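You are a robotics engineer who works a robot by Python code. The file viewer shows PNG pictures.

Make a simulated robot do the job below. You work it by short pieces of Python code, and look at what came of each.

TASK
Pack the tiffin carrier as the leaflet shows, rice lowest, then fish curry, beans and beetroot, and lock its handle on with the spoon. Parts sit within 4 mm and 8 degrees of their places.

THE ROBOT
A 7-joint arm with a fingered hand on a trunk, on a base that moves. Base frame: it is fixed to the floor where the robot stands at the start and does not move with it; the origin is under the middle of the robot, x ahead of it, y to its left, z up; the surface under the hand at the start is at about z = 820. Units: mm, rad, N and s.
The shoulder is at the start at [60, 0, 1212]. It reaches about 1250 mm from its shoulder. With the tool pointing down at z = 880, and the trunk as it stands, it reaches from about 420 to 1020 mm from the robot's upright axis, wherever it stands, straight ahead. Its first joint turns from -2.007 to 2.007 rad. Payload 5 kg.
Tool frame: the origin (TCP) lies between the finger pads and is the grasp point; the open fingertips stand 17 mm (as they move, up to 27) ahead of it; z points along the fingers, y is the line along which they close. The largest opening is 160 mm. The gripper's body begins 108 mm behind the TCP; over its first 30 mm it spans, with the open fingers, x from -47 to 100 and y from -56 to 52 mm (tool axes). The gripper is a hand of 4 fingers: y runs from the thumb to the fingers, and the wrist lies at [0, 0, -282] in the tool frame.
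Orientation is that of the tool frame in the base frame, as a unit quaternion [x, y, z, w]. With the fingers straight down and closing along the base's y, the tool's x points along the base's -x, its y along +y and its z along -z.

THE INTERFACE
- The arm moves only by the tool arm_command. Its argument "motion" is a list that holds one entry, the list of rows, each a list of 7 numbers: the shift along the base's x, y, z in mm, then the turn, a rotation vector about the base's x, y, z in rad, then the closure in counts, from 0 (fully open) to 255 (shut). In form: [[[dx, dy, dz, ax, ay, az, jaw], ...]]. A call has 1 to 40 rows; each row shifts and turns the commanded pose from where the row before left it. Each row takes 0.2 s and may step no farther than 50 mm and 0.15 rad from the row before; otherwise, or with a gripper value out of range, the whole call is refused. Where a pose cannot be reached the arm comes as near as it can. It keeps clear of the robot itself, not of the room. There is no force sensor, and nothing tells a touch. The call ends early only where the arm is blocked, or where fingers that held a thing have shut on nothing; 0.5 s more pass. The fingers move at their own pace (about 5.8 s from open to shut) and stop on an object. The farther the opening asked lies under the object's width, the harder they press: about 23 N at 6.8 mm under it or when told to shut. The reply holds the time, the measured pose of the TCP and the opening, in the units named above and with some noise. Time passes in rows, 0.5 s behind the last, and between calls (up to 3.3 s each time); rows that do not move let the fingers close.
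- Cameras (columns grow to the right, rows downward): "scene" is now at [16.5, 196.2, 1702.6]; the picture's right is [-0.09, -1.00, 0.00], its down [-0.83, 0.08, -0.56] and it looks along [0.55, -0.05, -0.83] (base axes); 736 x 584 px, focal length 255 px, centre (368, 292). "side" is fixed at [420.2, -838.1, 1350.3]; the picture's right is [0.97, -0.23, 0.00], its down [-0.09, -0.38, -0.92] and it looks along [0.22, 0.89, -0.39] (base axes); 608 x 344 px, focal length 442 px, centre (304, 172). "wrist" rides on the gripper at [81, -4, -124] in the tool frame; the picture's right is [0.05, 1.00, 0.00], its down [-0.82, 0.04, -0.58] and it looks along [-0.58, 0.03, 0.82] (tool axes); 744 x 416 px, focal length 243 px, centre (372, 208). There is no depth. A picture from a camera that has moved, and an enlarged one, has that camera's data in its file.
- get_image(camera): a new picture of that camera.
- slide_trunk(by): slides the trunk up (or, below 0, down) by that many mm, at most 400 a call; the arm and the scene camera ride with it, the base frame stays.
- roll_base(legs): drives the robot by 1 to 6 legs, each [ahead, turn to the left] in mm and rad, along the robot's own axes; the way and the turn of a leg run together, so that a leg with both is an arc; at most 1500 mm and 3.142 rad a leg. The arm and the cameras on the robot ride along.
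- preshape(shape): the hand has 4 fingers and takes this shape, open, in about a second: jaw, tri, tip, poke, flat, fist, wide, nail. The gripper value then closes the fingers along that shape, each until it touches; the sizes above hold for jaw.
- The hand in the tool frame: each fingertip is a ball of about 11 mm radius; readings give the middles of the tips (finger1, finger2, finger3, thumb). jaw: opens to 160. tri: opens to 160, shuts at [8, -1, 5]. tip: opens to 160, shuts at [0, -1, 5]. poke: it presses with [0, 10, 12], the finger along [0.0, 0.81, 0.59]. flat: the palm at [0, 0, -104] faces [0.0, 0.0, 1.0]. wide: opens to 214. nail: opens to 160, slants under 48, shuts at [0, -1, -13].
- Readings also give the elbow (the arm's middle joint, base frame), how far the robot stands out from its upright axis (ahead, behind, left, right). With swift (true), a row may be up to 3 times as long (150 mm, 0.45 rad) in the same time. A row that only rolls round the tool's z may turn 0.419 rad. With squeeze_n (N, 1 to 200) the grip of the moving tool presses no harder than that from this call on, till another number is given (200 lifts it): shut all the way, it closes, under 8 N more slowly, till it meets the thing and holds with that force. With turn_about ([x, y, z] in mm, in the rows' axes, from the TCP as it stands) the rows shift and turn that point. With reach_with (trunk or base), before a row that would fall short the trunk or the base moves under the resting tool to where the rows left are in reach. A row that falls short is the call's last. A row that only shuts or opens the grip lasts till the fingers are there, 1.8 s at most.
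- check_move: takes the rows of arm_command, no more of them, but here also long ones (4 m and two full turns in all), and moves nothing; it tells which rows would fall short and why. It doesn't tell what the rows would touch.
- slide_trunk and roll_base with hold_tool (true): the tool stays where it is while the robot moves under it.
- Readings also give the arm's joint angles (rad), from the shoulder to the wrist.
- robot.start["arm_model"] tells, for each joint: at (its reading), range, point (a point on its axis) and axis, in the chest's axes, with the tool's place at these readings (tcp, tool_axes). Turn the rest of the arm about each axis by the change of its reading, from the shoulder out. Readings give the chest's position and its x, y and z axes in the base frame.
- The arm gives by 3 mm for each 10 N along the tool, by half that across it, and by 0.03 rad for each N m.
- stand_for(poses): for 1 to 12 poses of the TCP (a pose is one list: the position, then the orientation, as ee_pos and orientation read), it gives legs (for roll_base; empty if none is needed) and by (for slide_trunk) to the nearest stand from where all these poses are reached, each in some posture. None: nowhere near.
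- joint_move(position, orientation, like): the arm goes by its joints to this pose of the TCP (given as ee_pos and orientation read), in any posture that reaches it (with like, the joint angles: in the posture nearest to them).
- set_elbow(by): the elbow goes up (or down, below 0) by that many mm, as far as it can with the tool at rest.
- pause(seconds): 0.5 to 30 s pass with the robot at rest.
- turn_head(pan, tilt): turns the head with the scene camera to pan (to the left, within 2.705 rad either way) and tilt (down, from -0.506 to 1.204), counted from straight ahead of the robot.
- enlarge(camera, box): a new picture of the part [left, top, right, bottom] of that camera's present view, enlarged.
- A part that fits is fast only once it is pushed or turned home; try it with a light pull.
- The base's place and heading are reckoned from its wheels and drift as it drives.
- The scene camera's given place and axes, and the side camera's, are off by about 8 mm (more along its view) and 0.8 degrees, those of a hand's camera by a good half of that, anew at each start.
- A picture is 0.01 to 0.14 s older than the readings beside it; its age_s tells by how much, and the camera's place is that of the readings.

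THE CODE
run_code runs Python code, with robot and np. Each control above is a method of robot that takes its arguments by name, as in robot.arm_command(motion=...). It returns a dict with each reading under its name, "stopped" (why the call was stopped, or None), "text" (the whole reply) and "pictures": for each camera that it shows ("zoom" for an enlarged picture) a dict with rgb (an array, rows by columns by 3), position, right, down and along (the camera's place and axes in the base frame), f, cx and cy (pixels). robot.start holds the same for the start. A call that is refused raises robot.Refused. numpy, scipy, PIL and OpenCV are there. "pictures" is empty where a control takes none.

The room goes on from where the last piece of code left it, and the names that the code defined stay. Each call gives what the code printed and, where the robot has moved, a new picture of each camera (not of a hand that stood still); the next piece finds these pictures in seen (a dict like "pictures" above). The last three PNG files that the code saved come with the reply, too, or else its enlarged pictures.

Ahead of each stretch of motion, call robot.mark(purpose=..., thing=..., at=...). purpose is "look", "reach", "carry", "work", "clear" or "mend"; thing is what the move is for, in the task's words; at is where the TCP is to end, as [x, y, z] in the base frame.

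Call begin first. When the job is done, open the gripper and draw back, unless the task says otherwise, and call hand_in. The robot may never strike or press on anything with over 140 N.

Request:
begin()

```text
The code runs in /workdir/runs/start0.
clock: 0.0
ee_pos: [717.3, -56.4, 1185.9]
orientation: [0.0, 1.0, 0.001, 0.0]
gripper_width: 160.1
shape: jaw
fingertips: [[30.1, 90.0, 7.6], [-0.2, 90.2, 7.6], [-30.1, 89.6, 6.5], [0.3, -92.5, 4.3]]
joint angles: [0.241, 0.41, 0.202, 1.676, -0.093, 1.065, -1.581]
elbow: [291.1, -49.0, 1653.5]
trunk travel left (down, up): [-567.0, 423.0]
robot x, y, heading: [-0.8, 1.6, -0.0]
stands out: [768.0, 310.0, 350.0, 350.0]
chest position: [-0.0, 0.4, 1211.5]
chest axes: [[1.0, 0.0, -0.0001], [0.0, 1.0, 0.0], [0.0001, 0.0, 1.0]]
head pan, tilt: [-0.093, 0.981]
at 0 s; pictures: scene, wrist, side
```

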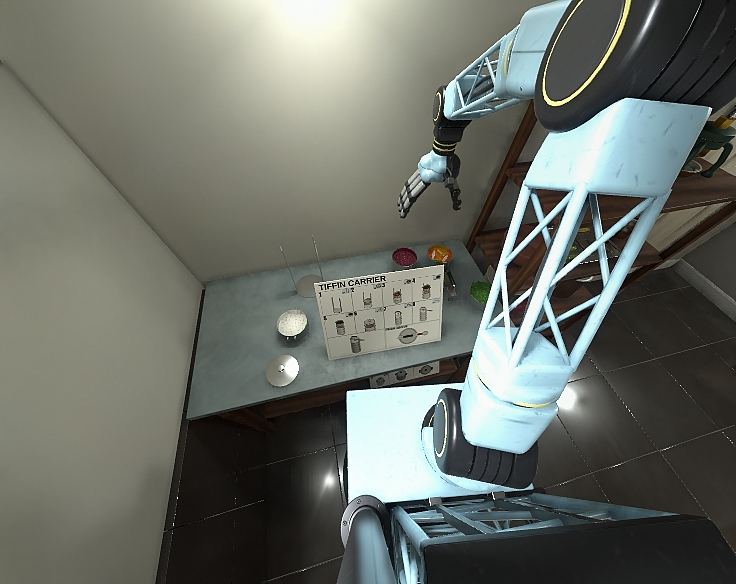

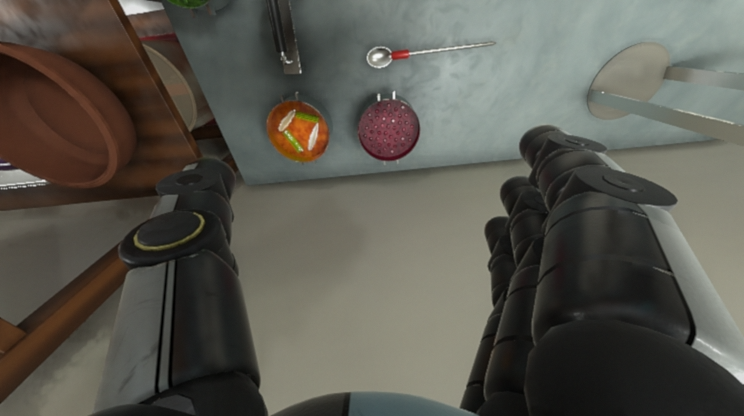

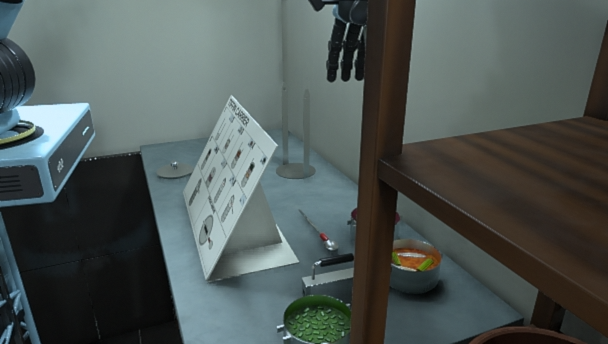

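```python
from PIL import Image
import json
def save(p,name):
    Image.fromarray(np.array(p['rgb']).astype('uint8')).save(name)
r=robot.enlarge(camera='scene',box=[305,255,455,365])
p=r['pictures']['zoom'];print(p['rgb'].shape, {k:v for k,v in p.items() if k!='rgb'})
print(robot.start.keys())
print(robot.start['arm_model'])
```

```text
(584, 736, 3) {'position': array([  16.5,  196.2, 1702.6]), 'right': array([-0.0917, -0.9958,  0.    ]), 'down': array([-0.8274,  0.0761, -0.5564]), 'along': array([ 0.5541, -0.051 , -0.8309]), 'f': 1249.6, 'cx': 309.1, 'cy': 203.7, 'age_s': 0.106}
dict_keys(['stopped', 'text', 'clock', 'ee_pos', 'orientation', 'gripper_width', 'shape', 'fingertips', 'joint angles', 'elbow', 'trunk travel left (down, up)', 'robot x, y, heading', 'stands out', 'chest position', 'chest axes', 'head pan, tilt', 'pictures', 'arm_model'])
{'at': [0.24086, 0.41068, 0.20298, 1.67569, -0.0918, 1.06465, -1.58074], 'range': [[-1.95477, 1.95477], [-0.31416, 2.70526], [-2.56563, 2.56563], [0.03491, 2.56563], [-2.86234, 2.86234], [-2.00713, 2.00713], [-3.00197, 3.00197]], 'point': [[59.9, 0.0, -99.9], [59.9, -0.1, 0.1], [117.9, -14.3, 137.4], [293.1, -48.4, 440.9], [442.9, -53.8, 407.1], [717.0, -56.5, 255.2], [717.0, -56.5, 185.2]], 'axis': [[0.0001, 0.0, -1.0], [0.2386, 0.9711, 0.0001], [0.3876, -0.0953, 0.9169], [0.0543, 0.9953, 0.0805], [0.8746, -0.0085, -0.4847], [0.0098, 1.0, 0.0003], [0.0002, 0.0003, -1.0]], 'slides': [False, False, False, False, False, False, False], 'tcp': [717.0, -56.4, -26.6], 'tool_axes': [[-1.0, -0.0001, -0.0002], [-0.0001, 1.0, 0.0003], [0.0002, 0.0003, -1.0]]}
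at 0 s; pictures: 002_zoom.png
```

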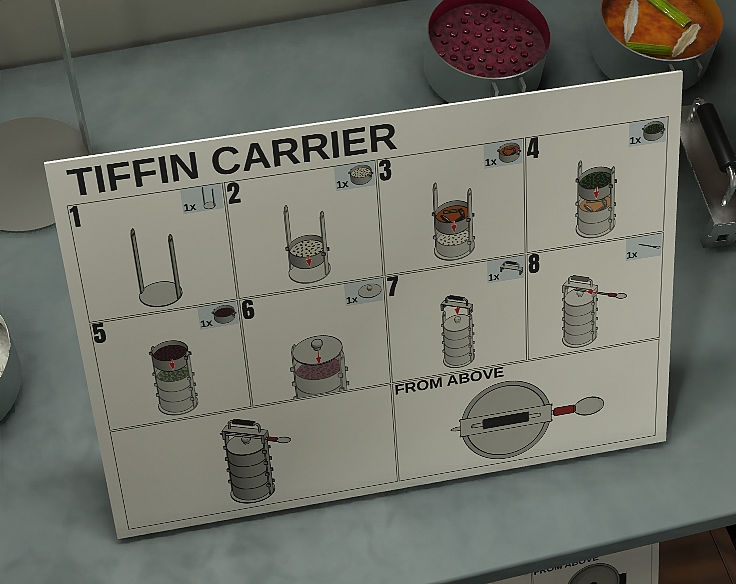

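```python
Z={}
def zoom(cam,box,name=None):
    r=robot.enlarge(camera=cam,box=[int(b) for b in box]); p=r['pictures']['zoom']
    if name: Z[name]=p; save(p,name+'.png')
    return p
zoom('scene',[320,285,385,337],'l1');zoom('scene',[380,278,445,330],'l2');zoom('scene',[335,318,435,362],'l3')
```

```text
at 0 s; pictures: l1.png, l2.png, l3.png
```

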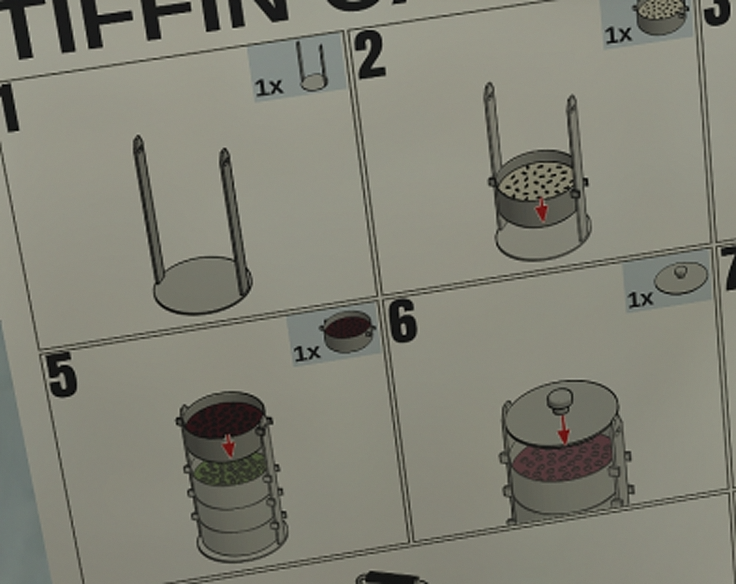

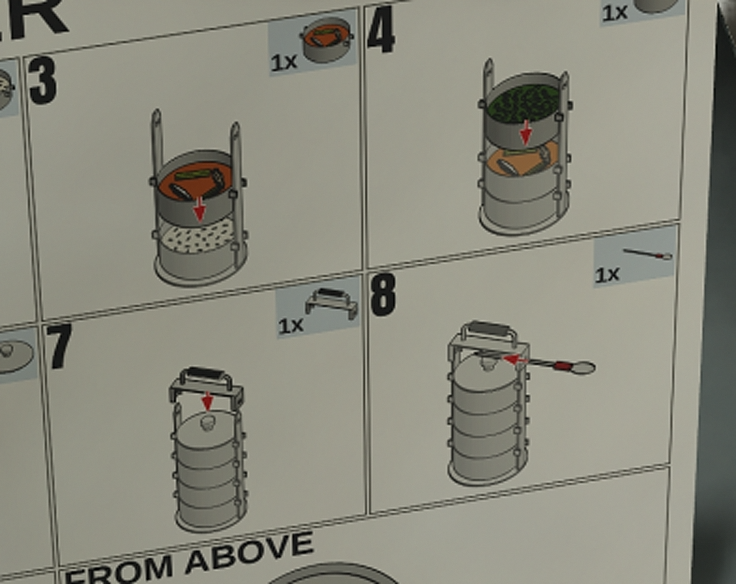

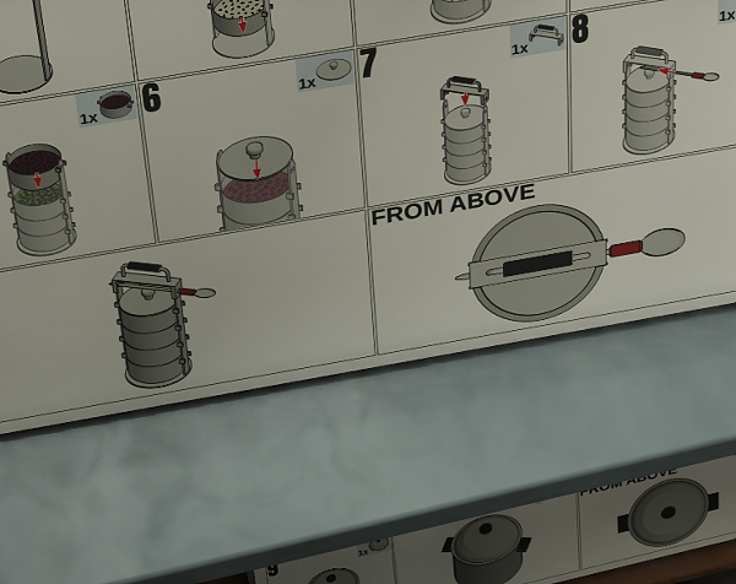

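```python
zoom('scene',[255,225,355,305],'s_frame');zoom('scene',[250,300,340,395],'s_rice');zoom('scene',[385,235,495,315],'s_right')
```

```text
at 0 s; pictures: s_frame.png, s_rice.png, s_right.png
```

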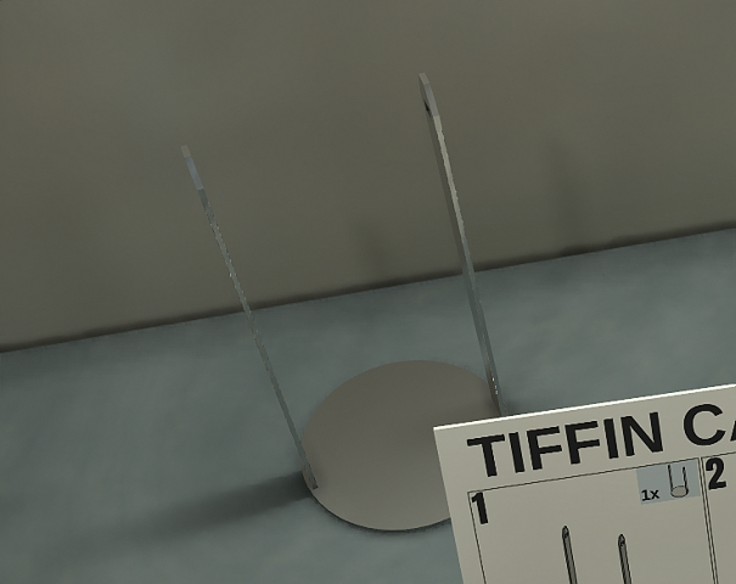

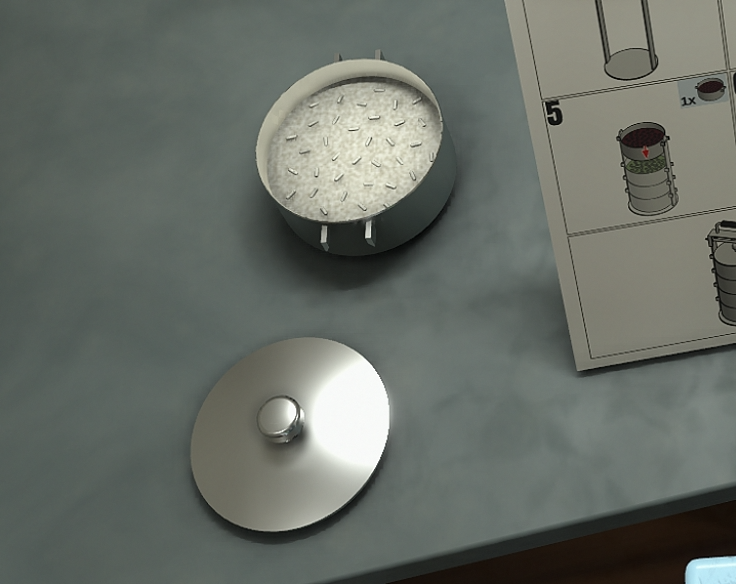

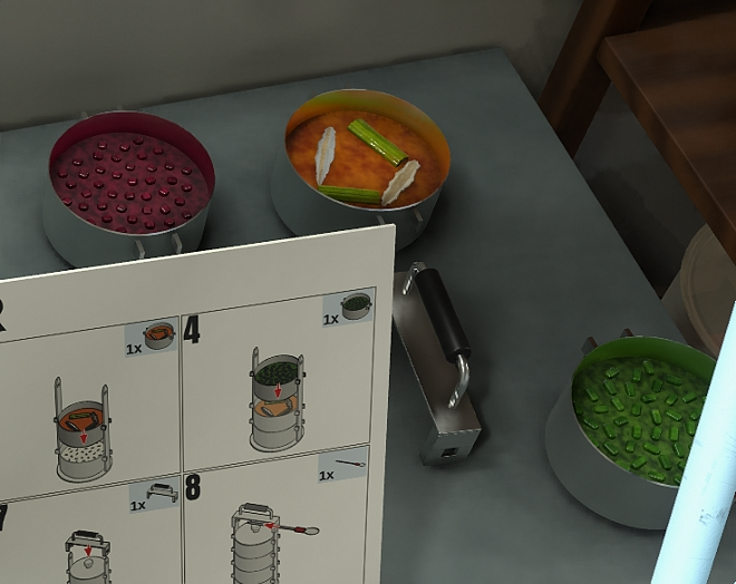

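```python
zoom('side',[240,70,360,190],'d_frame');zoom('side',[260,195,460,344],'d_right');zoom('side',[285,240,375,310],'d_handle')
```

```text
at 0 s; pictures: d_frame.png, d_right.png, d_handle.png
```

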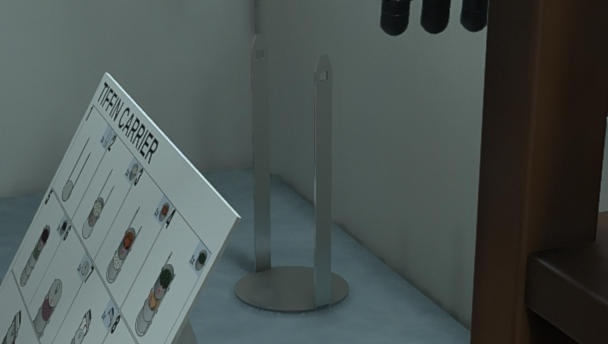

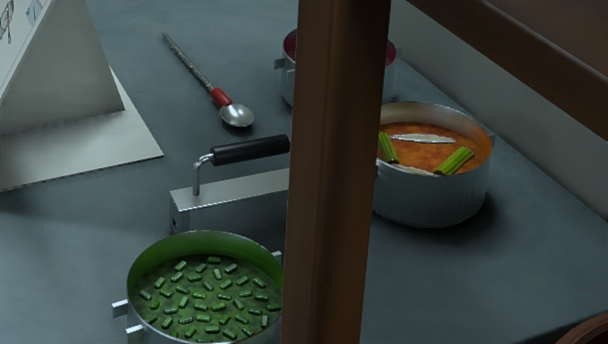

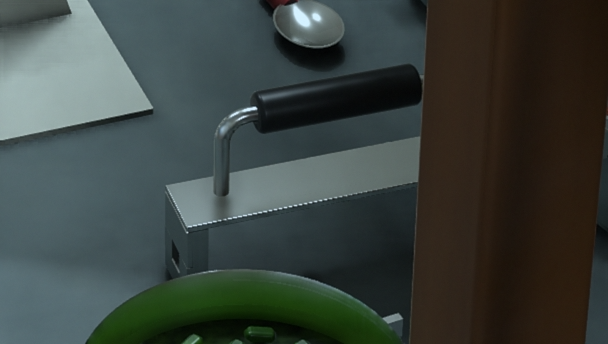

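```python
zoom('wrist',[240,0,440,170],'w_a');zoom('wrist',[355,15,505,100],'w_spoon');zoom('wrist',[570,20,744,150],'w_frame')
```

```text
at 0 s; pictures: w_a.png, w_spoon.png, w_frame.png
```

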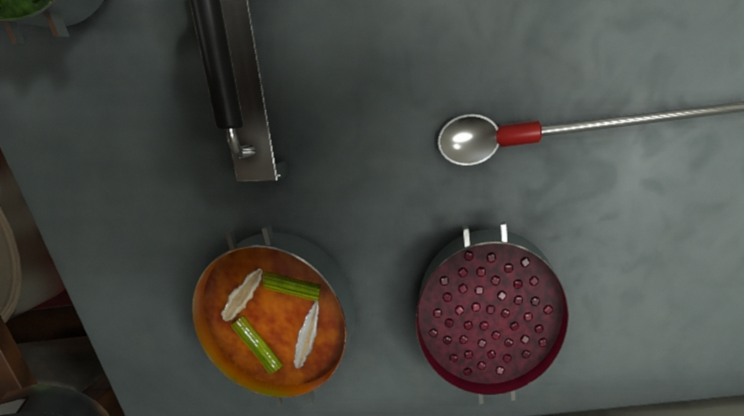

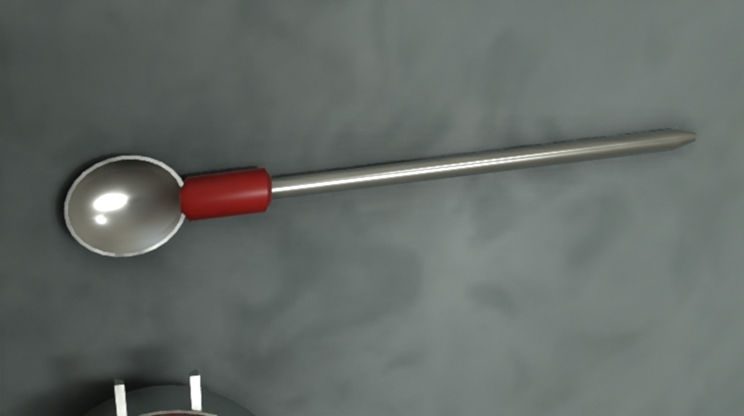

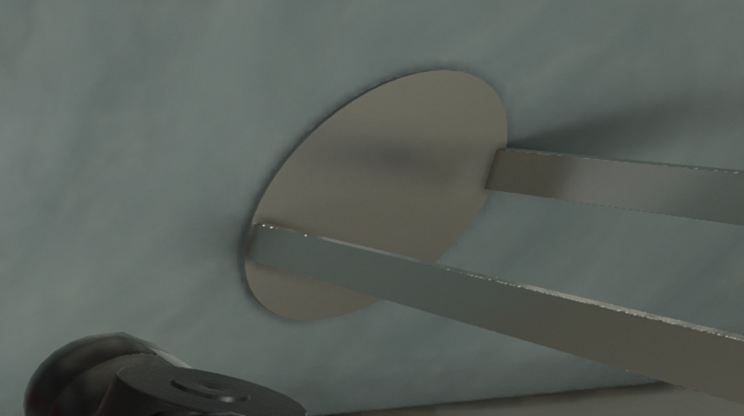

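```python
from scipy.spatial.transform import Rotation as Rot
from scipy.optimize import least_squares
import cv2
def ray(p,u,v):
    d=np.array(p['along'])+np.array(p['right'])*(u-p['cx'])/p['f']+np.array(p['down'])*(v-p['cy'])/p['f']
    return np.array(p['position'],float), d/np.linalg.norm(d)
def onz(p,u,v,z):
    o,d=ray(p,u,v); return o+d*(z-o[2])/d[2]
def proj(p,X):
    X=np.array(X,float)-p['position']; z=X@p['along']
    return np.stack([p['cx']+p['f']*(X@p['right'])/z,p['cy']+p['f']*(X@p['down'])/z],-1)
def tri(*obs):
    A=np.zeros((3,3));b=np.zeros(3);R=[]
    for p,u,v in obs:
        o,d=ray(p,u,v);M=np.eye(3)-np.outer(d,d);A+=M;b+=M@o;R.append((o,M))
    X=np.linalg.solve(A,b)
    return X.round(1),[round(float(np.linalg.norm(M@(X-o))),1) for o,M in R]
np.set_printoptions(suppress=True,precision=3)
print('post L top',tri((Z['s_frame'],184,146),(Z['d_frame'],260,35)))
print('post R top',tri((Z['s_frame'],423,73),(Z['d_frame'],324,55)))
print('post L base',tri((Z['s_frame'],313,483),(Z['d_frame'],263,270),(Z['w_frame'],494,170)))
print('post R base',tri((Z['d_frame'],324,305),(Z['w_frame'],252,243)))
print('spoon tip',tri((Z['w_spoon'],697,135),(Z['d_right'],164,34)))
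print('spoon bowl',tri((Z['w_spoon'],124,205),(Z['d_right'],237,114)))
print('spoon red',tri((Z['w_spoon'],226,193),(Z['d_right'],220,97)))
for n,k,u,v,z in [('rice','s_rice',349,141,870),('lid','s_rice',290,434,825),('beet','s_right',131,173,870),('fish','s_right',368,150,870),('beans','s_right',660,410,870),('frame','s_frame',400,445,822),('frame','w_frame',375,195,822),('beet','w_a',492,318,870),('fish','w_a',270,320,870),('beans','d_right',207,290,870)]:
    print(n,k,onz(Z[k],u,v,z).round(0))
S0=robot.start['pictures']
print('leaflet TL',tri((S0['scene'],314,283),(S0['side'],232,96)))
print('leaflet TR',tri((S0['scene'],444,265),(S0['side'],278,146)))
print('leaflet BR',tri((S0['scene'],441,340),(S0['side'],206,279)))
print('leaflet BL',onz(S0['scene'],329,360,820))
for uv in [(206,282),(461,239),(188,419),(470,352)]: print('table',onz(S0['scene'],*uv,820))
```

```text
post L top (array([ 664.3,  439.5, 1075.8]), [8.4, 8.4])
post R top (array([ 704.2,  329.7, 1075.8]), [9.5, 9.5])
post L base (array([659.4, 446.5, 817.1]), [18.8, 10.9, 13.2])
post R base (array([712. , 355.2, 811. ]), [5.7, 5.7])
spoon tip (array([639.7, 147.7, 813.4]), [6.2, 6.2])
spoon bowl (array([667.8, -47.3, 824.1]), [4.1, 4.1])
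spoon red (array([661.9, -12.1, 822.7]), [3.4, 3.4])
rice s_rice [462. 433. 870.]
lid s_rice [305. 465. 825.]
beet s_right [738. -29. 870.]
fish s_right [ 743. -187.  870.]
beans s_right [ 527. -307.  870.]
frame s_frame [657. 386. 822.]
frame w_frame [677. 403. 822.]
beet w_a [772. -22. 870.]
fish w_a [ 782. -186.  870.]
beans d_right [ 568. -320.  870.]
leaflet TL (array([ 497.7,  320.7, 1071.3]), [9.7, 9.7])
leaflet TR (array([ 538.8,  -98.3, 1070.9]), [15.3, 15.3])
leaflet BR (array([ 386.1, -107.1,  815. ]), [16.1, 16.1])
leaflet BL [329.406 305.952 820.   ]
table [720.035 828.251 820.   ]
table [ 871.539 -335.045  820.   ]
table [180.817 746.218 820.   ]
table [ 312.359 -200.029  820.   ]
at 0 s; pictures: none, as the robot has not moved
```

```python
zoom('scene',[370,125,490,225],'s_hand');zoom('side',[290,0,400,90],'d_hand');zoom('scene',[380,20,600,225],'s_arm')
```

```text
at 0 s; pictures: s_hand.png, d_hand.png, s_arm.png
```

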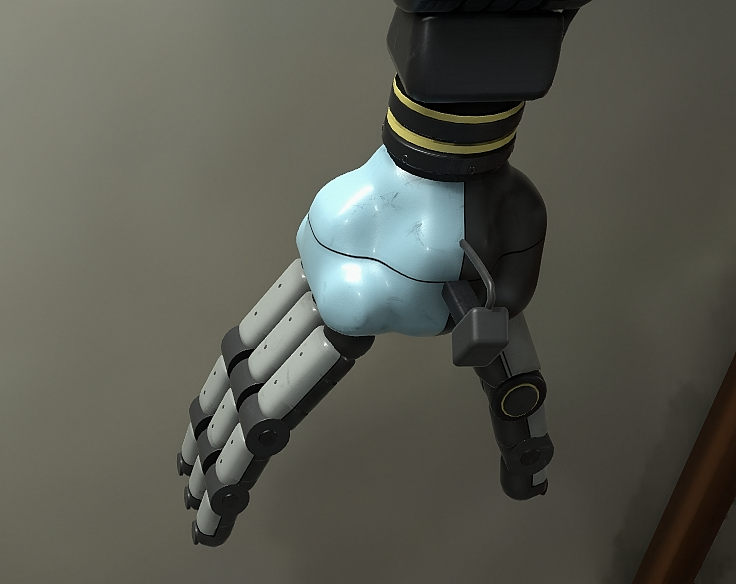

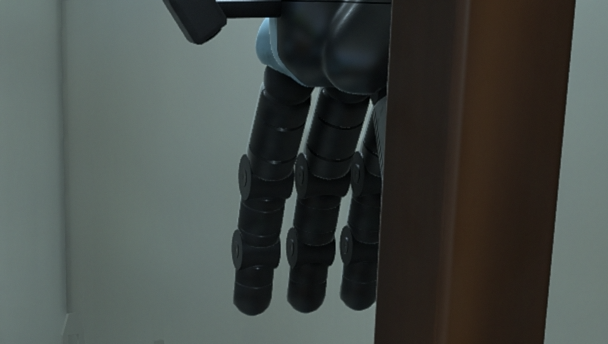

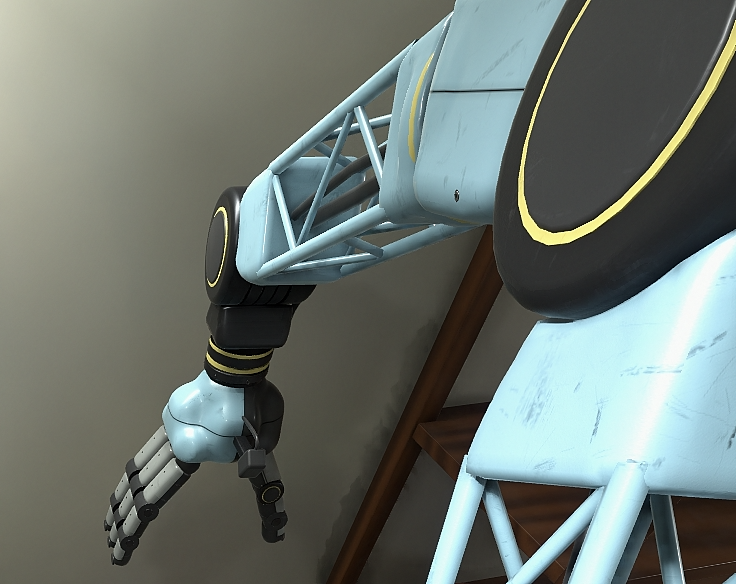

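```python
zoom('wrist',[470,110,630,250],'w_fing');zoom('wrist',[150,120,290,220],'w_thumb');zoom('side',[130,130,230,200],'d_lid')
for k,X in [('s_hand',[717.3-30.1,-56.4+90,1185.9-7.6]),('s_hand',[717.3-.3,-56.4-92.5,1185.9-4.3]),('d_hand',[717.3-30.1,-56.4+90,1185.9-7.6]),('d_hand',[717.3,-56.4+90,1185.9-7.6]),('w_fing',[717.3-30.1,-56.4+90,1185.9-7.6]),('w_fing',[717.3,-56.4+90,1185.9-7.6]),('w_fing',[717.3+30,-56.4+90,1185.9-6.6]),('w_thumb',[717.3-.3,-56.4-92.5,1185.9-4.3])]:
    print(k,proj(Z[k],X))
print({k:v for k,v in S0['wrist'].items() if k!='rgb'})
print({k:v for k,v in S0['side'].items() if k!='rgb'})
print(robot.start['orientation'],robot.start['ee_pos'])
```

```text
s_hand [189.018 472.723]
s_hand [501.429 414.939]
d_hand [249.649 284.597]
d_hand [303.124 282.104]
w_fing [318.586 137.505]
w_fing [258.499 268.197]
w_fing [212.321 375.232]
w_thumb [370.536 291.245]
{'position': array([ 636.1,  -60.7, 1308.5]), 'right': array([-0.052,  0.999,  0.001]), 'down': array([0.816, 0.042, 0.577]), 'along': array([ 0.576,  0.031, -0.817]), 'f': 243.0, 'cx': 372.0, 'cy': 208.0, 'age_s': 0.132}
{'position': array([ 420.2, -838.1, 1350.3]), 'right': array([ 0.972, -0.235,  0.   ]), 'down': array([-0.092, -0.382, -0.919]), 'along': array([ 0.216,  0.894, -0.393]), 'f': 441.5, 'cx': 304.0, 'cy': 172.0, 'age_s': 0.121}
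[0.0, 1.0, 0.001, 0.0] [717.3, -56.4, 1185.9]
at 0 s; pictures: w_fing.png, w_thumb.png, d_lid.png
```

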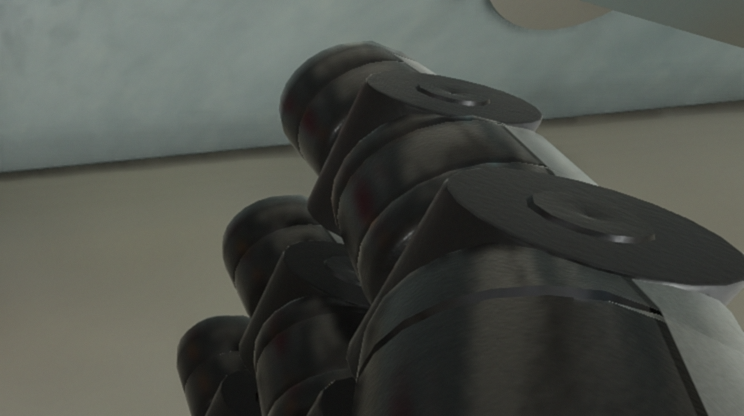

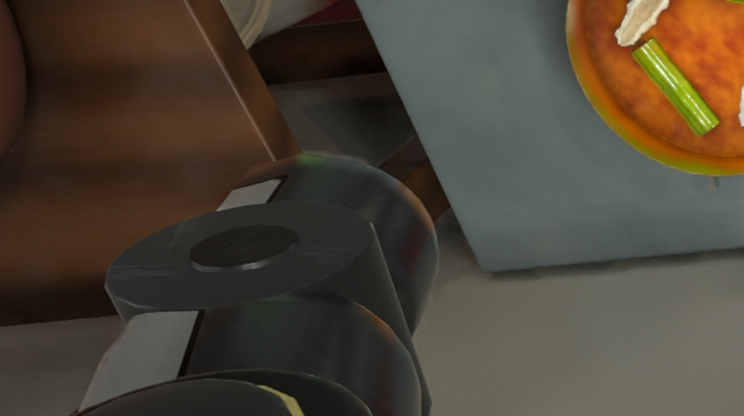

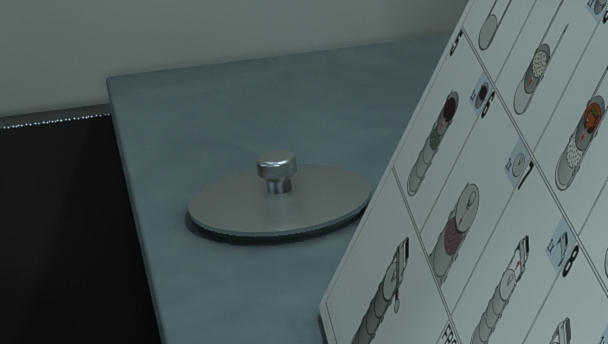

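```python
zoom('scene',[170,260,340,430],'s_left');zoom('side',[175,200,315,290],'d_leaf');zoom('side',[375,225,535,330],'d_fish')
```

```text
at 0 s; pictures: s_left.png, d_leaf.png, d_fish.png
```

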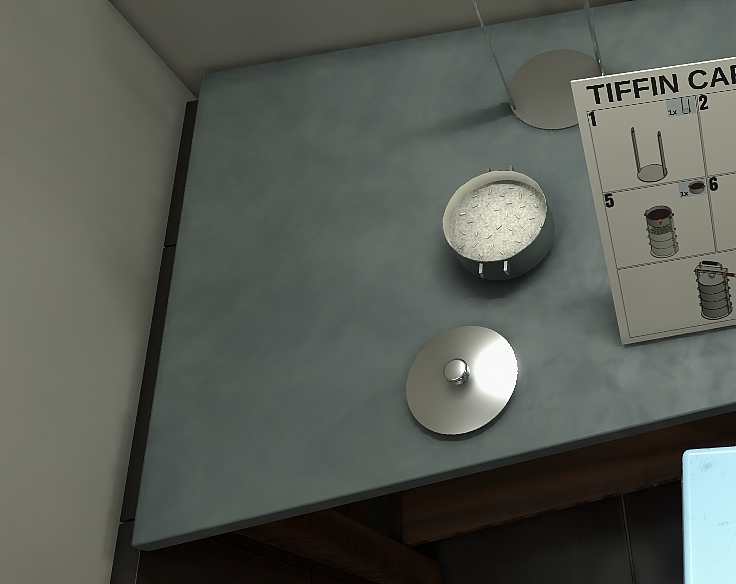

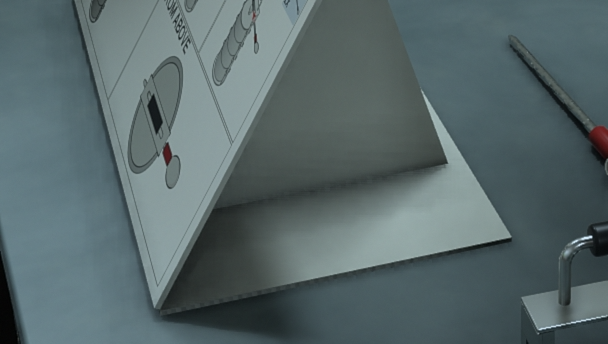

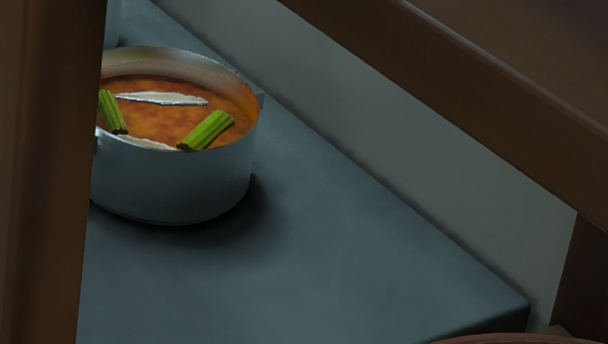

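```python
zoom('scene',[305,255,455,365],'s_leaf');zoom('wrist',[240,85,364,170],'w_fish');zoom('wrist',[330,85,454,170],'w_beet')
```

```text
at 0 s; pictures: s_leaf.png, w_fish.png, w_beet.png
```

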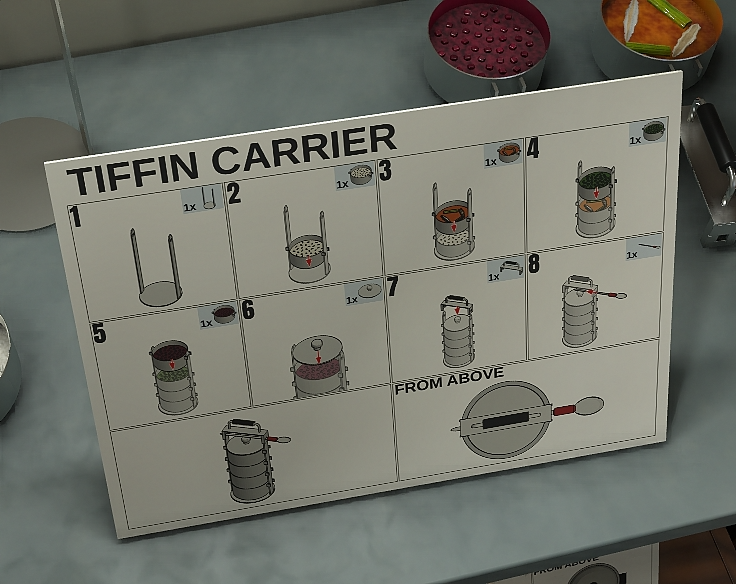

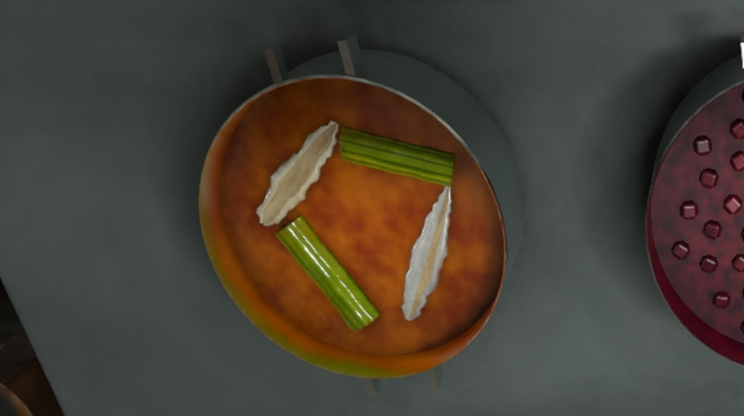

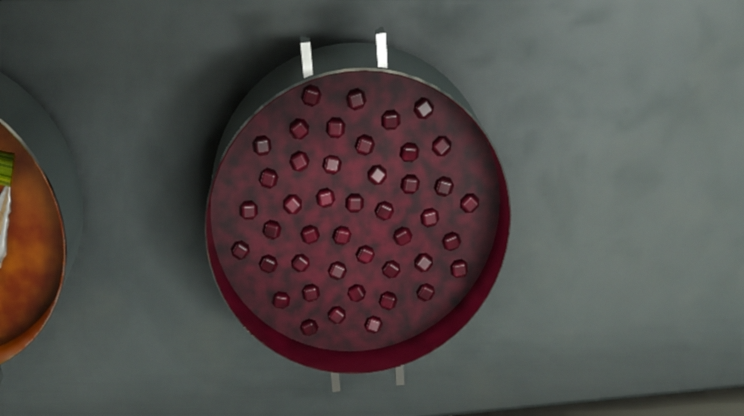

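```python
def camof(k): return {'s':'scene','d':'side','w':'wrist'}[k[0]]
def axes(p):
    M=np.array([p['right'],p['down'],p['along']],float); U,_,Vt=np.linalg.svd(M); return U@Vt
CAL={'scene':np.zeros(6),'side':np.zeros(6),'wrist':np.zeros(6)}
def fix(p,c):
    M=axes(p); q=dict(p); q['position']=np.array(p['position'],float)+M.T@c[:3]
    M2=Rot.from_rotvec(c[3:]).as_matrix()@M
    q['right'],q['down'],q['along']=M2; return q
def C(k): return fix(Z[k],CAL[camof(k)])
OBS={
'tFR':[('w_thumb',483,272),('s_right',500,47),('d_fish',531,303)],
'tNL':[('d_lid',106,77),('s_left',133,544)],
'tFL':[('s_left',203,74),('d_frame',265,167)],
'lTL':[('s_leaf',45,163),('d_frame',106,72)],
'lTR':[('s_leaf',682,72),('d_frame',238,218)],
'lBR':[('s_leaf',666,441),('d_leaf',155,307)],
'lBL':[('s_leaf',117,539),('d_lid',319,308)],
'knob':[('s_rice',279,414),('d_lid',276,156)],
'pLt':[('s_frame',184,146),('d_frame',260,34)],
'pRt':[('s_frame',423,73),('d_frame',324,55)],
'pLb':[('s_frame',315,489),('d_frame',256,272),('w_frame',500,149)],
'pRb':[('d_frame',316,306),('w_frame',256,225)],
'pRb2':[('d_frame',331,303),('w_frame',247,259)],
'h1':[('s_right',439,433),('d_handle',166,185)],
'h2':[('s_right',481,429),('d_handle',188,228)],
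'dr1':[('s_right',354,124),('w_fish',369,323),('d_fish',224,116)],
'dr2':[('s_right',403,160),('w_fish',289,225),('d_fish',187,147)],
'f1':[('s_right',331,127),('w_fish',410,320),('d_fish',208,102)],
'sptip':[('w_spoon',697,135),('d_leaf',510,36)],
'spred':[('w_spoon',270,188),('d_leaf',595,133)],
'f1tip':[('s_hand',209,529),('d_hand',252,296),('w_fing',358,112)],
'f2tip':[('d_hand',306,294),('w_fing',283,248)],
'thumb':[('s_hand',520,481),('w_thumb',340,243)],
}
KNOWN={'f1tip':[717.2-30,-56.4+90.3,1185.5-7],'f2tip':[717.2,-56.4+90.3,1185.5-7],'thumb':[717.2,-56.4-92.7,1185.5-4.2]}
def bundle(OBS,KNOWN,extra=None,verbose=True):
    names=list(OBS); X0=np.array([tri(*[(C(k),u,v) for k,u,v in OBS[n]])[0] for n in names])
    cams=['scene','side','wrist']
    def res(x,show=False):
        cal={c:x[6*i:6*i+6]*np.array([1,1,1,.001,.001,.001]) for i,c in enumerate(cams)}; P=dict(zip(names,x[18:].reshape(-1,3))); r=[]
        cc={}
        for n in names:
            for k,u,v in OBS[n]:
                if k not in cc: cc[k]=fix(Z[k],cal[camof(k)])
                e=proj(cc[k],P[n])-[u,v]; s=max(Z[k]['f']*0.0012,1.0)*(8 if (n in KNOWN and k[0]=='w') else 1)
                r+=list(e/s)
                if show: print(n,k,e.round(1),end=' | ')
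            if show: print(P[n].round(1))
            if n in KNOWN: r+=list((P[n]-KNOWN[n])/1.5)
        for c in cams:
            s=.6 if c=='wrist' else 1
            r+=list(cal[c][:3]/np.array([8,8,12])/s)+list(cal[c][3:]/0.014/s)
        if extra: r+=extra(P)
        return (cal,P) if show else np.array(r)
    x0=np.concatenate([CAL[c]/np.array([1,1,1,.001,.001,.001]) for c in cams]+[X0.ravel()])
    s=least_squares(res,x0,loss='soft_l1',f_scale=2)
    cal,P=res(s.x,True); print(s.cost,cal); return cal,P
def extra(P):
    return [(P['tFR'][2]-P['tNL'][2])/1,(P['tFL'][2]-P['tNL'][2])/3,(P['tFR'][2]-820)/5,(P['lTL'][2]-P['lTR'][2]),(P['lBL'][2]-P['lBR'][2]),P['pLt'][2]-P['pRt'][2],P['pLb'][2]-P['pRb'][2],P['pRb2'][2]-P['pRb'][2],P['h1'][2]-P['h2'][2]]
cal,P=bundle(OBS,KNOWN,extra);CAL.update(cal)
```

```text
tFR w_thumb [ 0.2 -0. ] | tFR s_right [0.8 0.6] | tFR d_fish [ 0.3 -0.1] | [ 939.7 -334.6  819.7]
tNL d_lid [ 1.  -0.2] | tNL s_left [0.1 0.2] | [196.5 756.3 819.6]
tFL s_left [ 0.  -0.7] | tFL d_frame [-1.3  0.3] | [751.2 851.4 817.9]
lTL s_leaf [-0.2  0.2] | lTL d_frame [0.3 1. ] | [ 501.4  325.7 1084.7]
lTR s_leaf [ 0.2 -0.4] | lTR d_frame [-0.3 -0.5] | [ 549.1  -91.3 1084.2]
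lBR s_leaf [-0.3 -0.4] | lBR d_leaf [-0.4  0.6] | [ 401.2 -107.6  824.3]
lBL s_leaf [0.2 0. ] | lBL d_lid [-0.1 -0.9] | [352.9 309.9 824.1]
knob s_rice [-0.1 -0.3] | knob d_lid [-0.5  0.3] | [328.1 469.  856.3]
pLt s_frame [0.  1.1] | pLt d_frame [ 0.8 -0.7] | [ 671.   449.7 1089.9]
pRt s_frame [0.1 1.7] | pRt d_frame [ 1.1 -1.4] | [ 712.8  340.9 1089.8]
pLb s_frame [ 0.3 -0.4] | pLb d_frame [-0.4 -0. ] | pLb w_frame [0.1 0. ] | [661.2 446.3 825.3]
pRb d_frame [-0.2  0.5] | pRb w_frame [0.  0.1] | [704.  337.3 825.4]
pRb2 d_frame [-0.   0.2] | pRb2 w_frame [0. 0.] | [721.6 342.3 825.5]
h1 s_right [-0.1  0.6] | h1 d_handle [ 0.5 -0. ] | [ 575.4 -182.5  855.6]
h2 s_right [ 0.2 -0.2] | h2 d_handle [-0.1 -0.2] | [ 577.2 -209.1  855.5]
dr1 s_right [-1.1 -0.2] | dr1 w_fish [-0.3 -0.1] | dr1 d_fish [ 0.1 -0. ] | [ 833.1 -188.6  857.8]
dr2 s_right [-0.5  0.8] | dr2 w_fish [-0.3  0.5] | dr2 d_fish [-0.8  0.1] | [ 795.3 -213.8  859. ]
f1 s_right [-0.7  0.3] | f1 w_fish [-0.2 -0. ] | f1 d_fish [ 0.1 -0.2] | [ 831.1 -172.3  857.5]
sptip w_spoon [-0.1  0.2] | sptip d_leaf [-1.  -0.1] | [643.  142.7 823. ]
spred w_spoon [ 0.2 -0.4] | spred d_leaf [2. 0.] | [664.9   1.5 827.2]
f1tip s_hand [-0.2 -0.8] | f1tip d_hand [-0.4  0.6] | f1tip w_fing [-2.8 -3.9] | [ 687.3   34.3 1178.9]
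f2tip d_hand [-0.5  0.5] | f2tip w_fing [1.1 1.2] | [ 717.6   33.6 1178.9]
thumb s_hand [ 0.9 -1.1] | thumb w_thumb [6.9 1.5] | [ 715.9 -149.2 1180.3]
9.842977774826533 {'scene': array([-0.72 , -9.139, -4.473, -0.021,  0.009,  0.019]), 'side': array([-0.123, -1.916, -3.356, -0.004,  0.   ,  0.005]), 'wrist': array([-0.585,  3.795,  7.003,  0.004,  0.002,  0.001])}
at 0 s; pictures: none, as the robot has not moved
```

```python
RIM={'fish':[('w_fish',[(199,200),(220,130),(270,87),(330,75),(400,93),(470,150),(506,240),(490,315),(440,364),(380,377),(300,357),(230,295)]),('s_right',[(285,135),(305,99),(345,89),(400,99),(440,131),(451,165),(435,197),(390,210),(330,197),(295,166)]),('d_fish',[(140,46),(200,54),(245,78),(260,108),(240,137),(190,151),(130,145),(100,128)])],
'beet':[('w_beet',[(206,225),(225,145),(280,88),(355,68),(430,88),(490,150),(510,220),(490,300),(430,357),(360,372),(280,352),(225,295)]),('s_right',[(48,165),(70,124),(120,110),(175,124),(208,156),(214,185),(195,220),(145,236),(90,222),(57,193)])],
'rice':[('s_rice',[(256,160),(275,105),(320,68),(365,59),(415,73),(442,115),(432,170),(390,210),(335,224),(280,205)])],
'beans':[('d_right',[(127,283),(145,249),(205,231),(255,241),(280,264),(140,318),(170,338)]),('s_right',[(570,385),(588,350),(640,336),(700,350),(580,428),(620,468),(670,487)])]}
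def fitc(obs,z=None,r=None):
    def res(x):
        o=[]
        for k,pts in obs:
            c=C(k)
            for u,v in pts:
                X=onz(c,u,v,x[2]); o.append(np.hypot(*(X[:2]-x[:2]))-x[3])
        if z: o.append((x[2]-z)*10)
        if r: o.append((x[3]-r)*10)
        return o
    k,pts=obs[0]; c0=onz(C(k),*np.mean(pts,0),z or 870)
    s=least_squares(res,[*c0,52]); return s.x, np.std(s.fun)
for n in RIM: print(n,fitc(RIM[n],z=868 if n=='rice' else None))
def lug(k,pts,z):
    X=np.array([onz(C(k),u,v,z) for u,v in pts]); return X
for n,k,pts in [('fish','w_fish',[(270,50),(343,41),(373,395),(435,389)]),('beet','w_beet',[(305,42),(381,33),(336,391),(400,385)]),('rice','s_rice',[(323,240),(368,236),(338,54),(378,50)])]:
    X=lug(k,pts,863); d=X[2:].mean(0)-X[:2].mean(0); print(n,X.round(1),X.mean(0),np.linalg.norm(d),np.degrees(np.arctan2(d[1],d[0])),np.linalg.norm(X[0]-X[1]),np.linalg.norm(X[2]-X[3]))
print('beet lug',tri((C('w_beet'),305,42),(C('s_right'),176,245)))
print('beans lugs',lug('d_right',[(112,305),(127,332)],863),lug('s_right',[(591,337),(627,329)],863),lug('w_a',[(13,41),(55,36)],863))
print('lid',fitc([('s_rice',[(191,455),(210,390),(260,347),(310,337),(365,358),(390,410),(372,475),(325,519),(270,531),(215,510)]),('d_lid',[(188,208),(205,184),(245,168),(310,164),(355,174),(345,216),(270,232),(210,225)])]))
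print('base',fitc([('w_frame',[(244,260),(270,185),(330,118),(400,77),(450,70),(495,92),(508,130),(460,235),(350,312),(300,320),(260,302)]),('s_frame',[(303,455),(320,405),(365,370),(415,360),(465,372),(320,503),(385,529),(440,521)])]))
print('handle far',onz(C('w_a'),236,181,855.5),onz(C('w_a'),276,180,855.5))
print('leaflet foot',onz(C('d_leaf'),511,238,823),onz(C('d_leaf'),447,163,823),onz(C('d_leaf'),215,208,823))
print('shelf',[onz(fix(S0['side'],CAL['side']),u,v,z) for u,v,z in [(378,160,1100),(590,115,1100)]])
zoom('side',[270,285,372,344],'d_beans');zoom('side',[335,195,437,253],'d_beet');zoom('scene',[440,80,620,330],'s_shelf')
```

```text
fish (array([ 792.882, -184.904,  876.21 ,   55.267]), np.float64(1.0670622986894738))
beet (array([782.367, -23.728, 876.717,  55.219]), np.float64(1.2069593108602632))
rice (array([491.264, 442.984, 868.   ,  56.135]), np.float64(0.37870053099796724))
beans (array([ 571.068, -313.682,  874.398,   55.703]), np.float64(0.5930967807234127))
fish [[ 733.5 -209.4  863. ]
 [ 729.3 -184.   863. ]
 [ 861.8 -189.   863. ]
 [ 857.8 -163.6  863. ]] [ 795.597 -186.508  863.   ] 130.06323604634218 9.048607805185558 25.71811884496675 25.680151210482443
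beet [[722.5 -46.7 863. ]
 [718.3 -21.1 863. ]
 [851.5 -25.5 863. ]
 [847.5   0.1 863. ]] [784.955 -23.317 863.   ] 130.82905734393563 9.316647131025952 25.968011142024046 25.889866535992592
rice [[427.8 454.  863. ]
 [428.5 428.  863. ]
 [555.4 458.4 863. ]
 [556.6 433.5 863. ]] [492.08  443.505 863.   ] 127.94186026692404 2.2148802513481782 26.010412728455783 24.94011770896713
beet lug (array([721.9, -45.6, 869.8]), [1.5, 1.5])
beans lugs [[ 506.011 -306.414  863.   ]
 [ 511.15  -332.993  863.   ]] [[ 636.003 -293.192  863.   ]
 [ 640.649 -317.767  863.   ]] [[ 635.305 -317.997  863.   ]
 [ 631.7   -292.678  863.   ]]
lid (array([327.498, 469.662, 829.158,  55.597]), np.float64(1.110735145503958))
base (array([691.088, 395.103, 825.245,  62.024]), np.float64(0.690911150021198))
handle far [ 702.416 -201.345  855.5  ] [ 700.444 -174.647  855.5  ]
leaflet foot [591.825 -86.988 823.   ] [572.268  -4.394 823.   ] [437.064 -21.212 823.   ]
shelf [array([ 685.395, -236.05 , 1100.   ]), array([1231.727,  -88.232, 1100.   ])]
at 0 s; pictures: d_beans.png, d_beet.png, s_shelf.png
```

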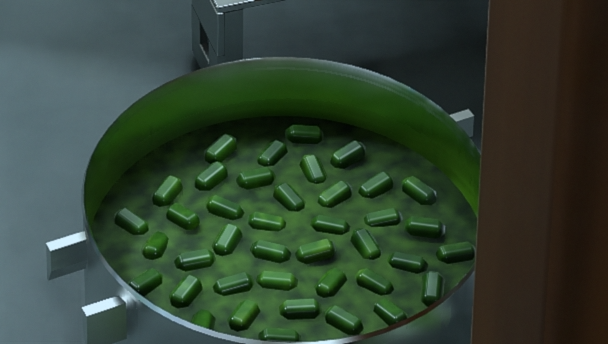

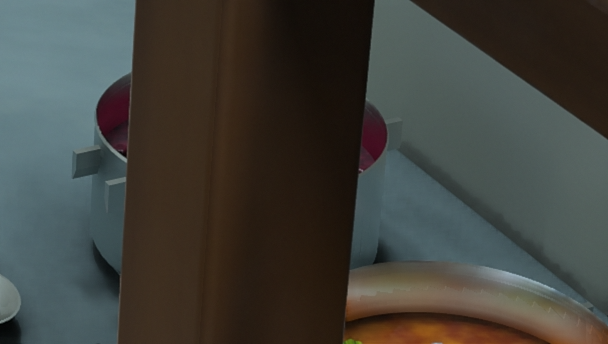

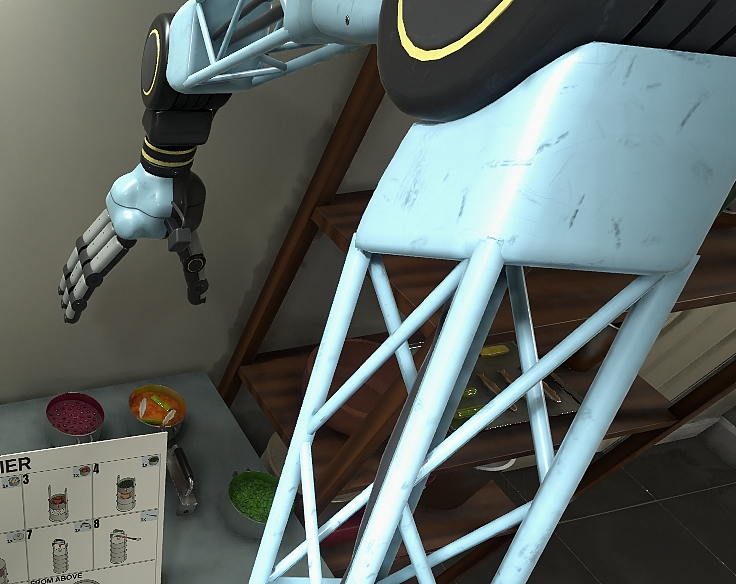

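```python
T0=np.array([717.2,-56.4,1185.5]); R0=np.diag([-1.,1,-1])
def tl(X): return (R0.T@(np.array(X)-T0)).round(1)
for n,o in [('PIP',[('s_hand',266,437),('d_hand',244,176),('w_fing',590,214)]),('DIP',[('s_hand',230,497),('d_hand',236,248),('w_fing',453,90)]),('tDIP',[('s_hand',532,454),('w_thumb',244,246)])]:
    X,e=tri(*[(C(k),u,v) for k,u,v in o]); print(n,tl(X),e)
for zz in (-128,-135,-142):
    print(zz,[tuple(tl(onz(C('s_hand'),u,v,T0[2]-zz))[:2].tolist()) for u,v in [(308,220),(318,243),(340,256),(375,260),(400,273),(430,282),(505,266),(525,252),(543,238)]])
def onx(p,u,v,x,i=0):
    o,d=ray(p,u,v); return o+d*(x-o[i])/d[i]
print('bracket',[tl(onx(C('s_hand'),u,v,T0[0]-47)) for u,v in [(443,283),(466,281),(443,303)]])
print('cam',[tl(onx(C('s_hand'),u,v,T0[0]-92)) for u,v in [(468,308),(507,306),(470,340),(510,338)]])
print('cam side',[tl(onx(C('d_hand'),u,v,T0[1]-14,1)) for u,v in [(163,3),(195,43),(226,22),(226,18),(278,17)]])
print('wrist',[tl(onx(C('s_hand'),u,v,T0[0])) for u,v in [(383,140),(516,150),(392,85),(525,103),(387,50),(563,20),(297,245),(547,215)]])
print('block',[tl(onx(C('s_hand'),u,v,T0[0]-38)) for u,v in [(410,98),(545,98),(420,15),(563,12)]])
print('shelf corners',tri((C('s_shelf'),240,367),(fix(S0['wrist'],CAL['wrist']),197,158)))
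print(onz(C('s_shelf'),313,208,1200),onz(C('s_shelf'),313,208,1150), tri((C('s_shelf'),313,208),(fix(S0['side'],CAL['side']),585,116)))
for z in (1150,1200,1220): print(onz(fix(S0['side'],CAL['side']),403,143,z),onz(fix(S0['side'],CAL['side']),585,116,z))
print('rice',fitc(RIM['rice'],z=875.5), lug('s_rice',[(323,240),(368,236),(338,54),(378,50)],870))
im=Image.open('s_hand.png').crop((280,130,580,400)).resize((900,810),Image.LANCZOS); im=im.point(lambda v:255*(v/255)**0.6); im.save('a.png')
im=Image.open('d_hand.png').crop((150,0,400,130)).resize((1000,520),Image.LANCZOS); im=im.point(lambda v:255*(v/255)**0.5); im.save('b.png')
```

```text
PIP [ 42.4  70.1 -58.6] [0.7, 0.5, 1.1]
DIP [ 41.5  83.6 -20.8] [1.5, 0.2, 1.4]
tDIP [ 15.6 -86.3 -21.7] [1.0, 1.0]
-128 [(-38.4, 45.3), (-16.6, 44.4), (-4.0, 35.8), (0.7, 19.3), (13.1, 9.6), (21.9, -3.2), (10.2, -43.4), (-1.7, -56.7), (-13.9, -69.3)]
-135 [(-25.5, 48.9), (-4.1, 48.0), (8.3, 39.6), (12.9, 23.4), (25.1, 13.8), (33.7, 1.3), (22.3, -38.2), (10.6, -51.3), (-1.4, -63.6)]
-142 [(-12.6, 52.6), (8.5, 51.7), (20.6, 43.4), (25.1, 27.5), (37.1, 18.1), (45.6, 5.8), (34.3, -33.0), (22.9, -45.8), (11.1, -57.9)]
bracket [array([  47. ,   -0. , -142.1]), array([  47. ,  -10.8, -142.7]), array([  47. ,   -2.5, -132.1])]
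cam [array([  92. ,    3.3, -156.6]), array([  92. ,  -14.2, -156.9]), array([  92. ,   -1.7, -141.1]), array([  92. ,  -20.1, -141.3])]
cam side [array([ 106.3,  -14. , -144.2]), array([  91.5,  -14. , -127.6]), array([  77.4,  -14. , -136.3]), array([  77.5,  -14. , -137.9]), array([  53.3,  -14. , -138.2])]
wrist [array([   0. ,   27.4, -185.2]), array([  -0. ,  -37. , -178.7]), array([   0. ,   28.4, -209.1]), array([   0. ,  -35.2, -199.6]), array([   0. ,   33.8, -223.7]), array([   0. ,  -42. , -233.8]), array([   0. ,   59.5, -136.6]), array([   0. ,  -61.4, -147.2])]
block [array([  38. ,   31.7, -220.9]), array([  38. ,  -27.6, -219.2]), array([  38. ,   34.9, -253.2]), array([  38. ,  -24.9, -252.8])]
shelf corners (array([ 817.3, -331.3,  942.8]), [0.7, 0.7])
[ 899.673 -383.95  1200.   ] [ 985.518 -440.696 1150.   ] (array([ 902.6, -385.8, 1198.9]), [0.5, 0.5])
[ 692.437 -301.532 1150.   ] [1057.829 -240.093 1150.   ]
[ 625.345 -433.994 1200.   ] [ 900.908 -387.659 1200.   ]
[ 598.509 -486.979 1220.   ] [ 838.14  -446.686 1220.   ]
rice (array([487.088, 440.792, 875.5  ,  55.636]), np.float64(0.37533291533611113)) [[424.444 451.907 870.   ]
 [425.163 426.122 870.   ]
 [550.982 456.27  870.   ]
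 [552.207 431.566 870.   ]]
at 0 s; pictures: a.png, b.png
```

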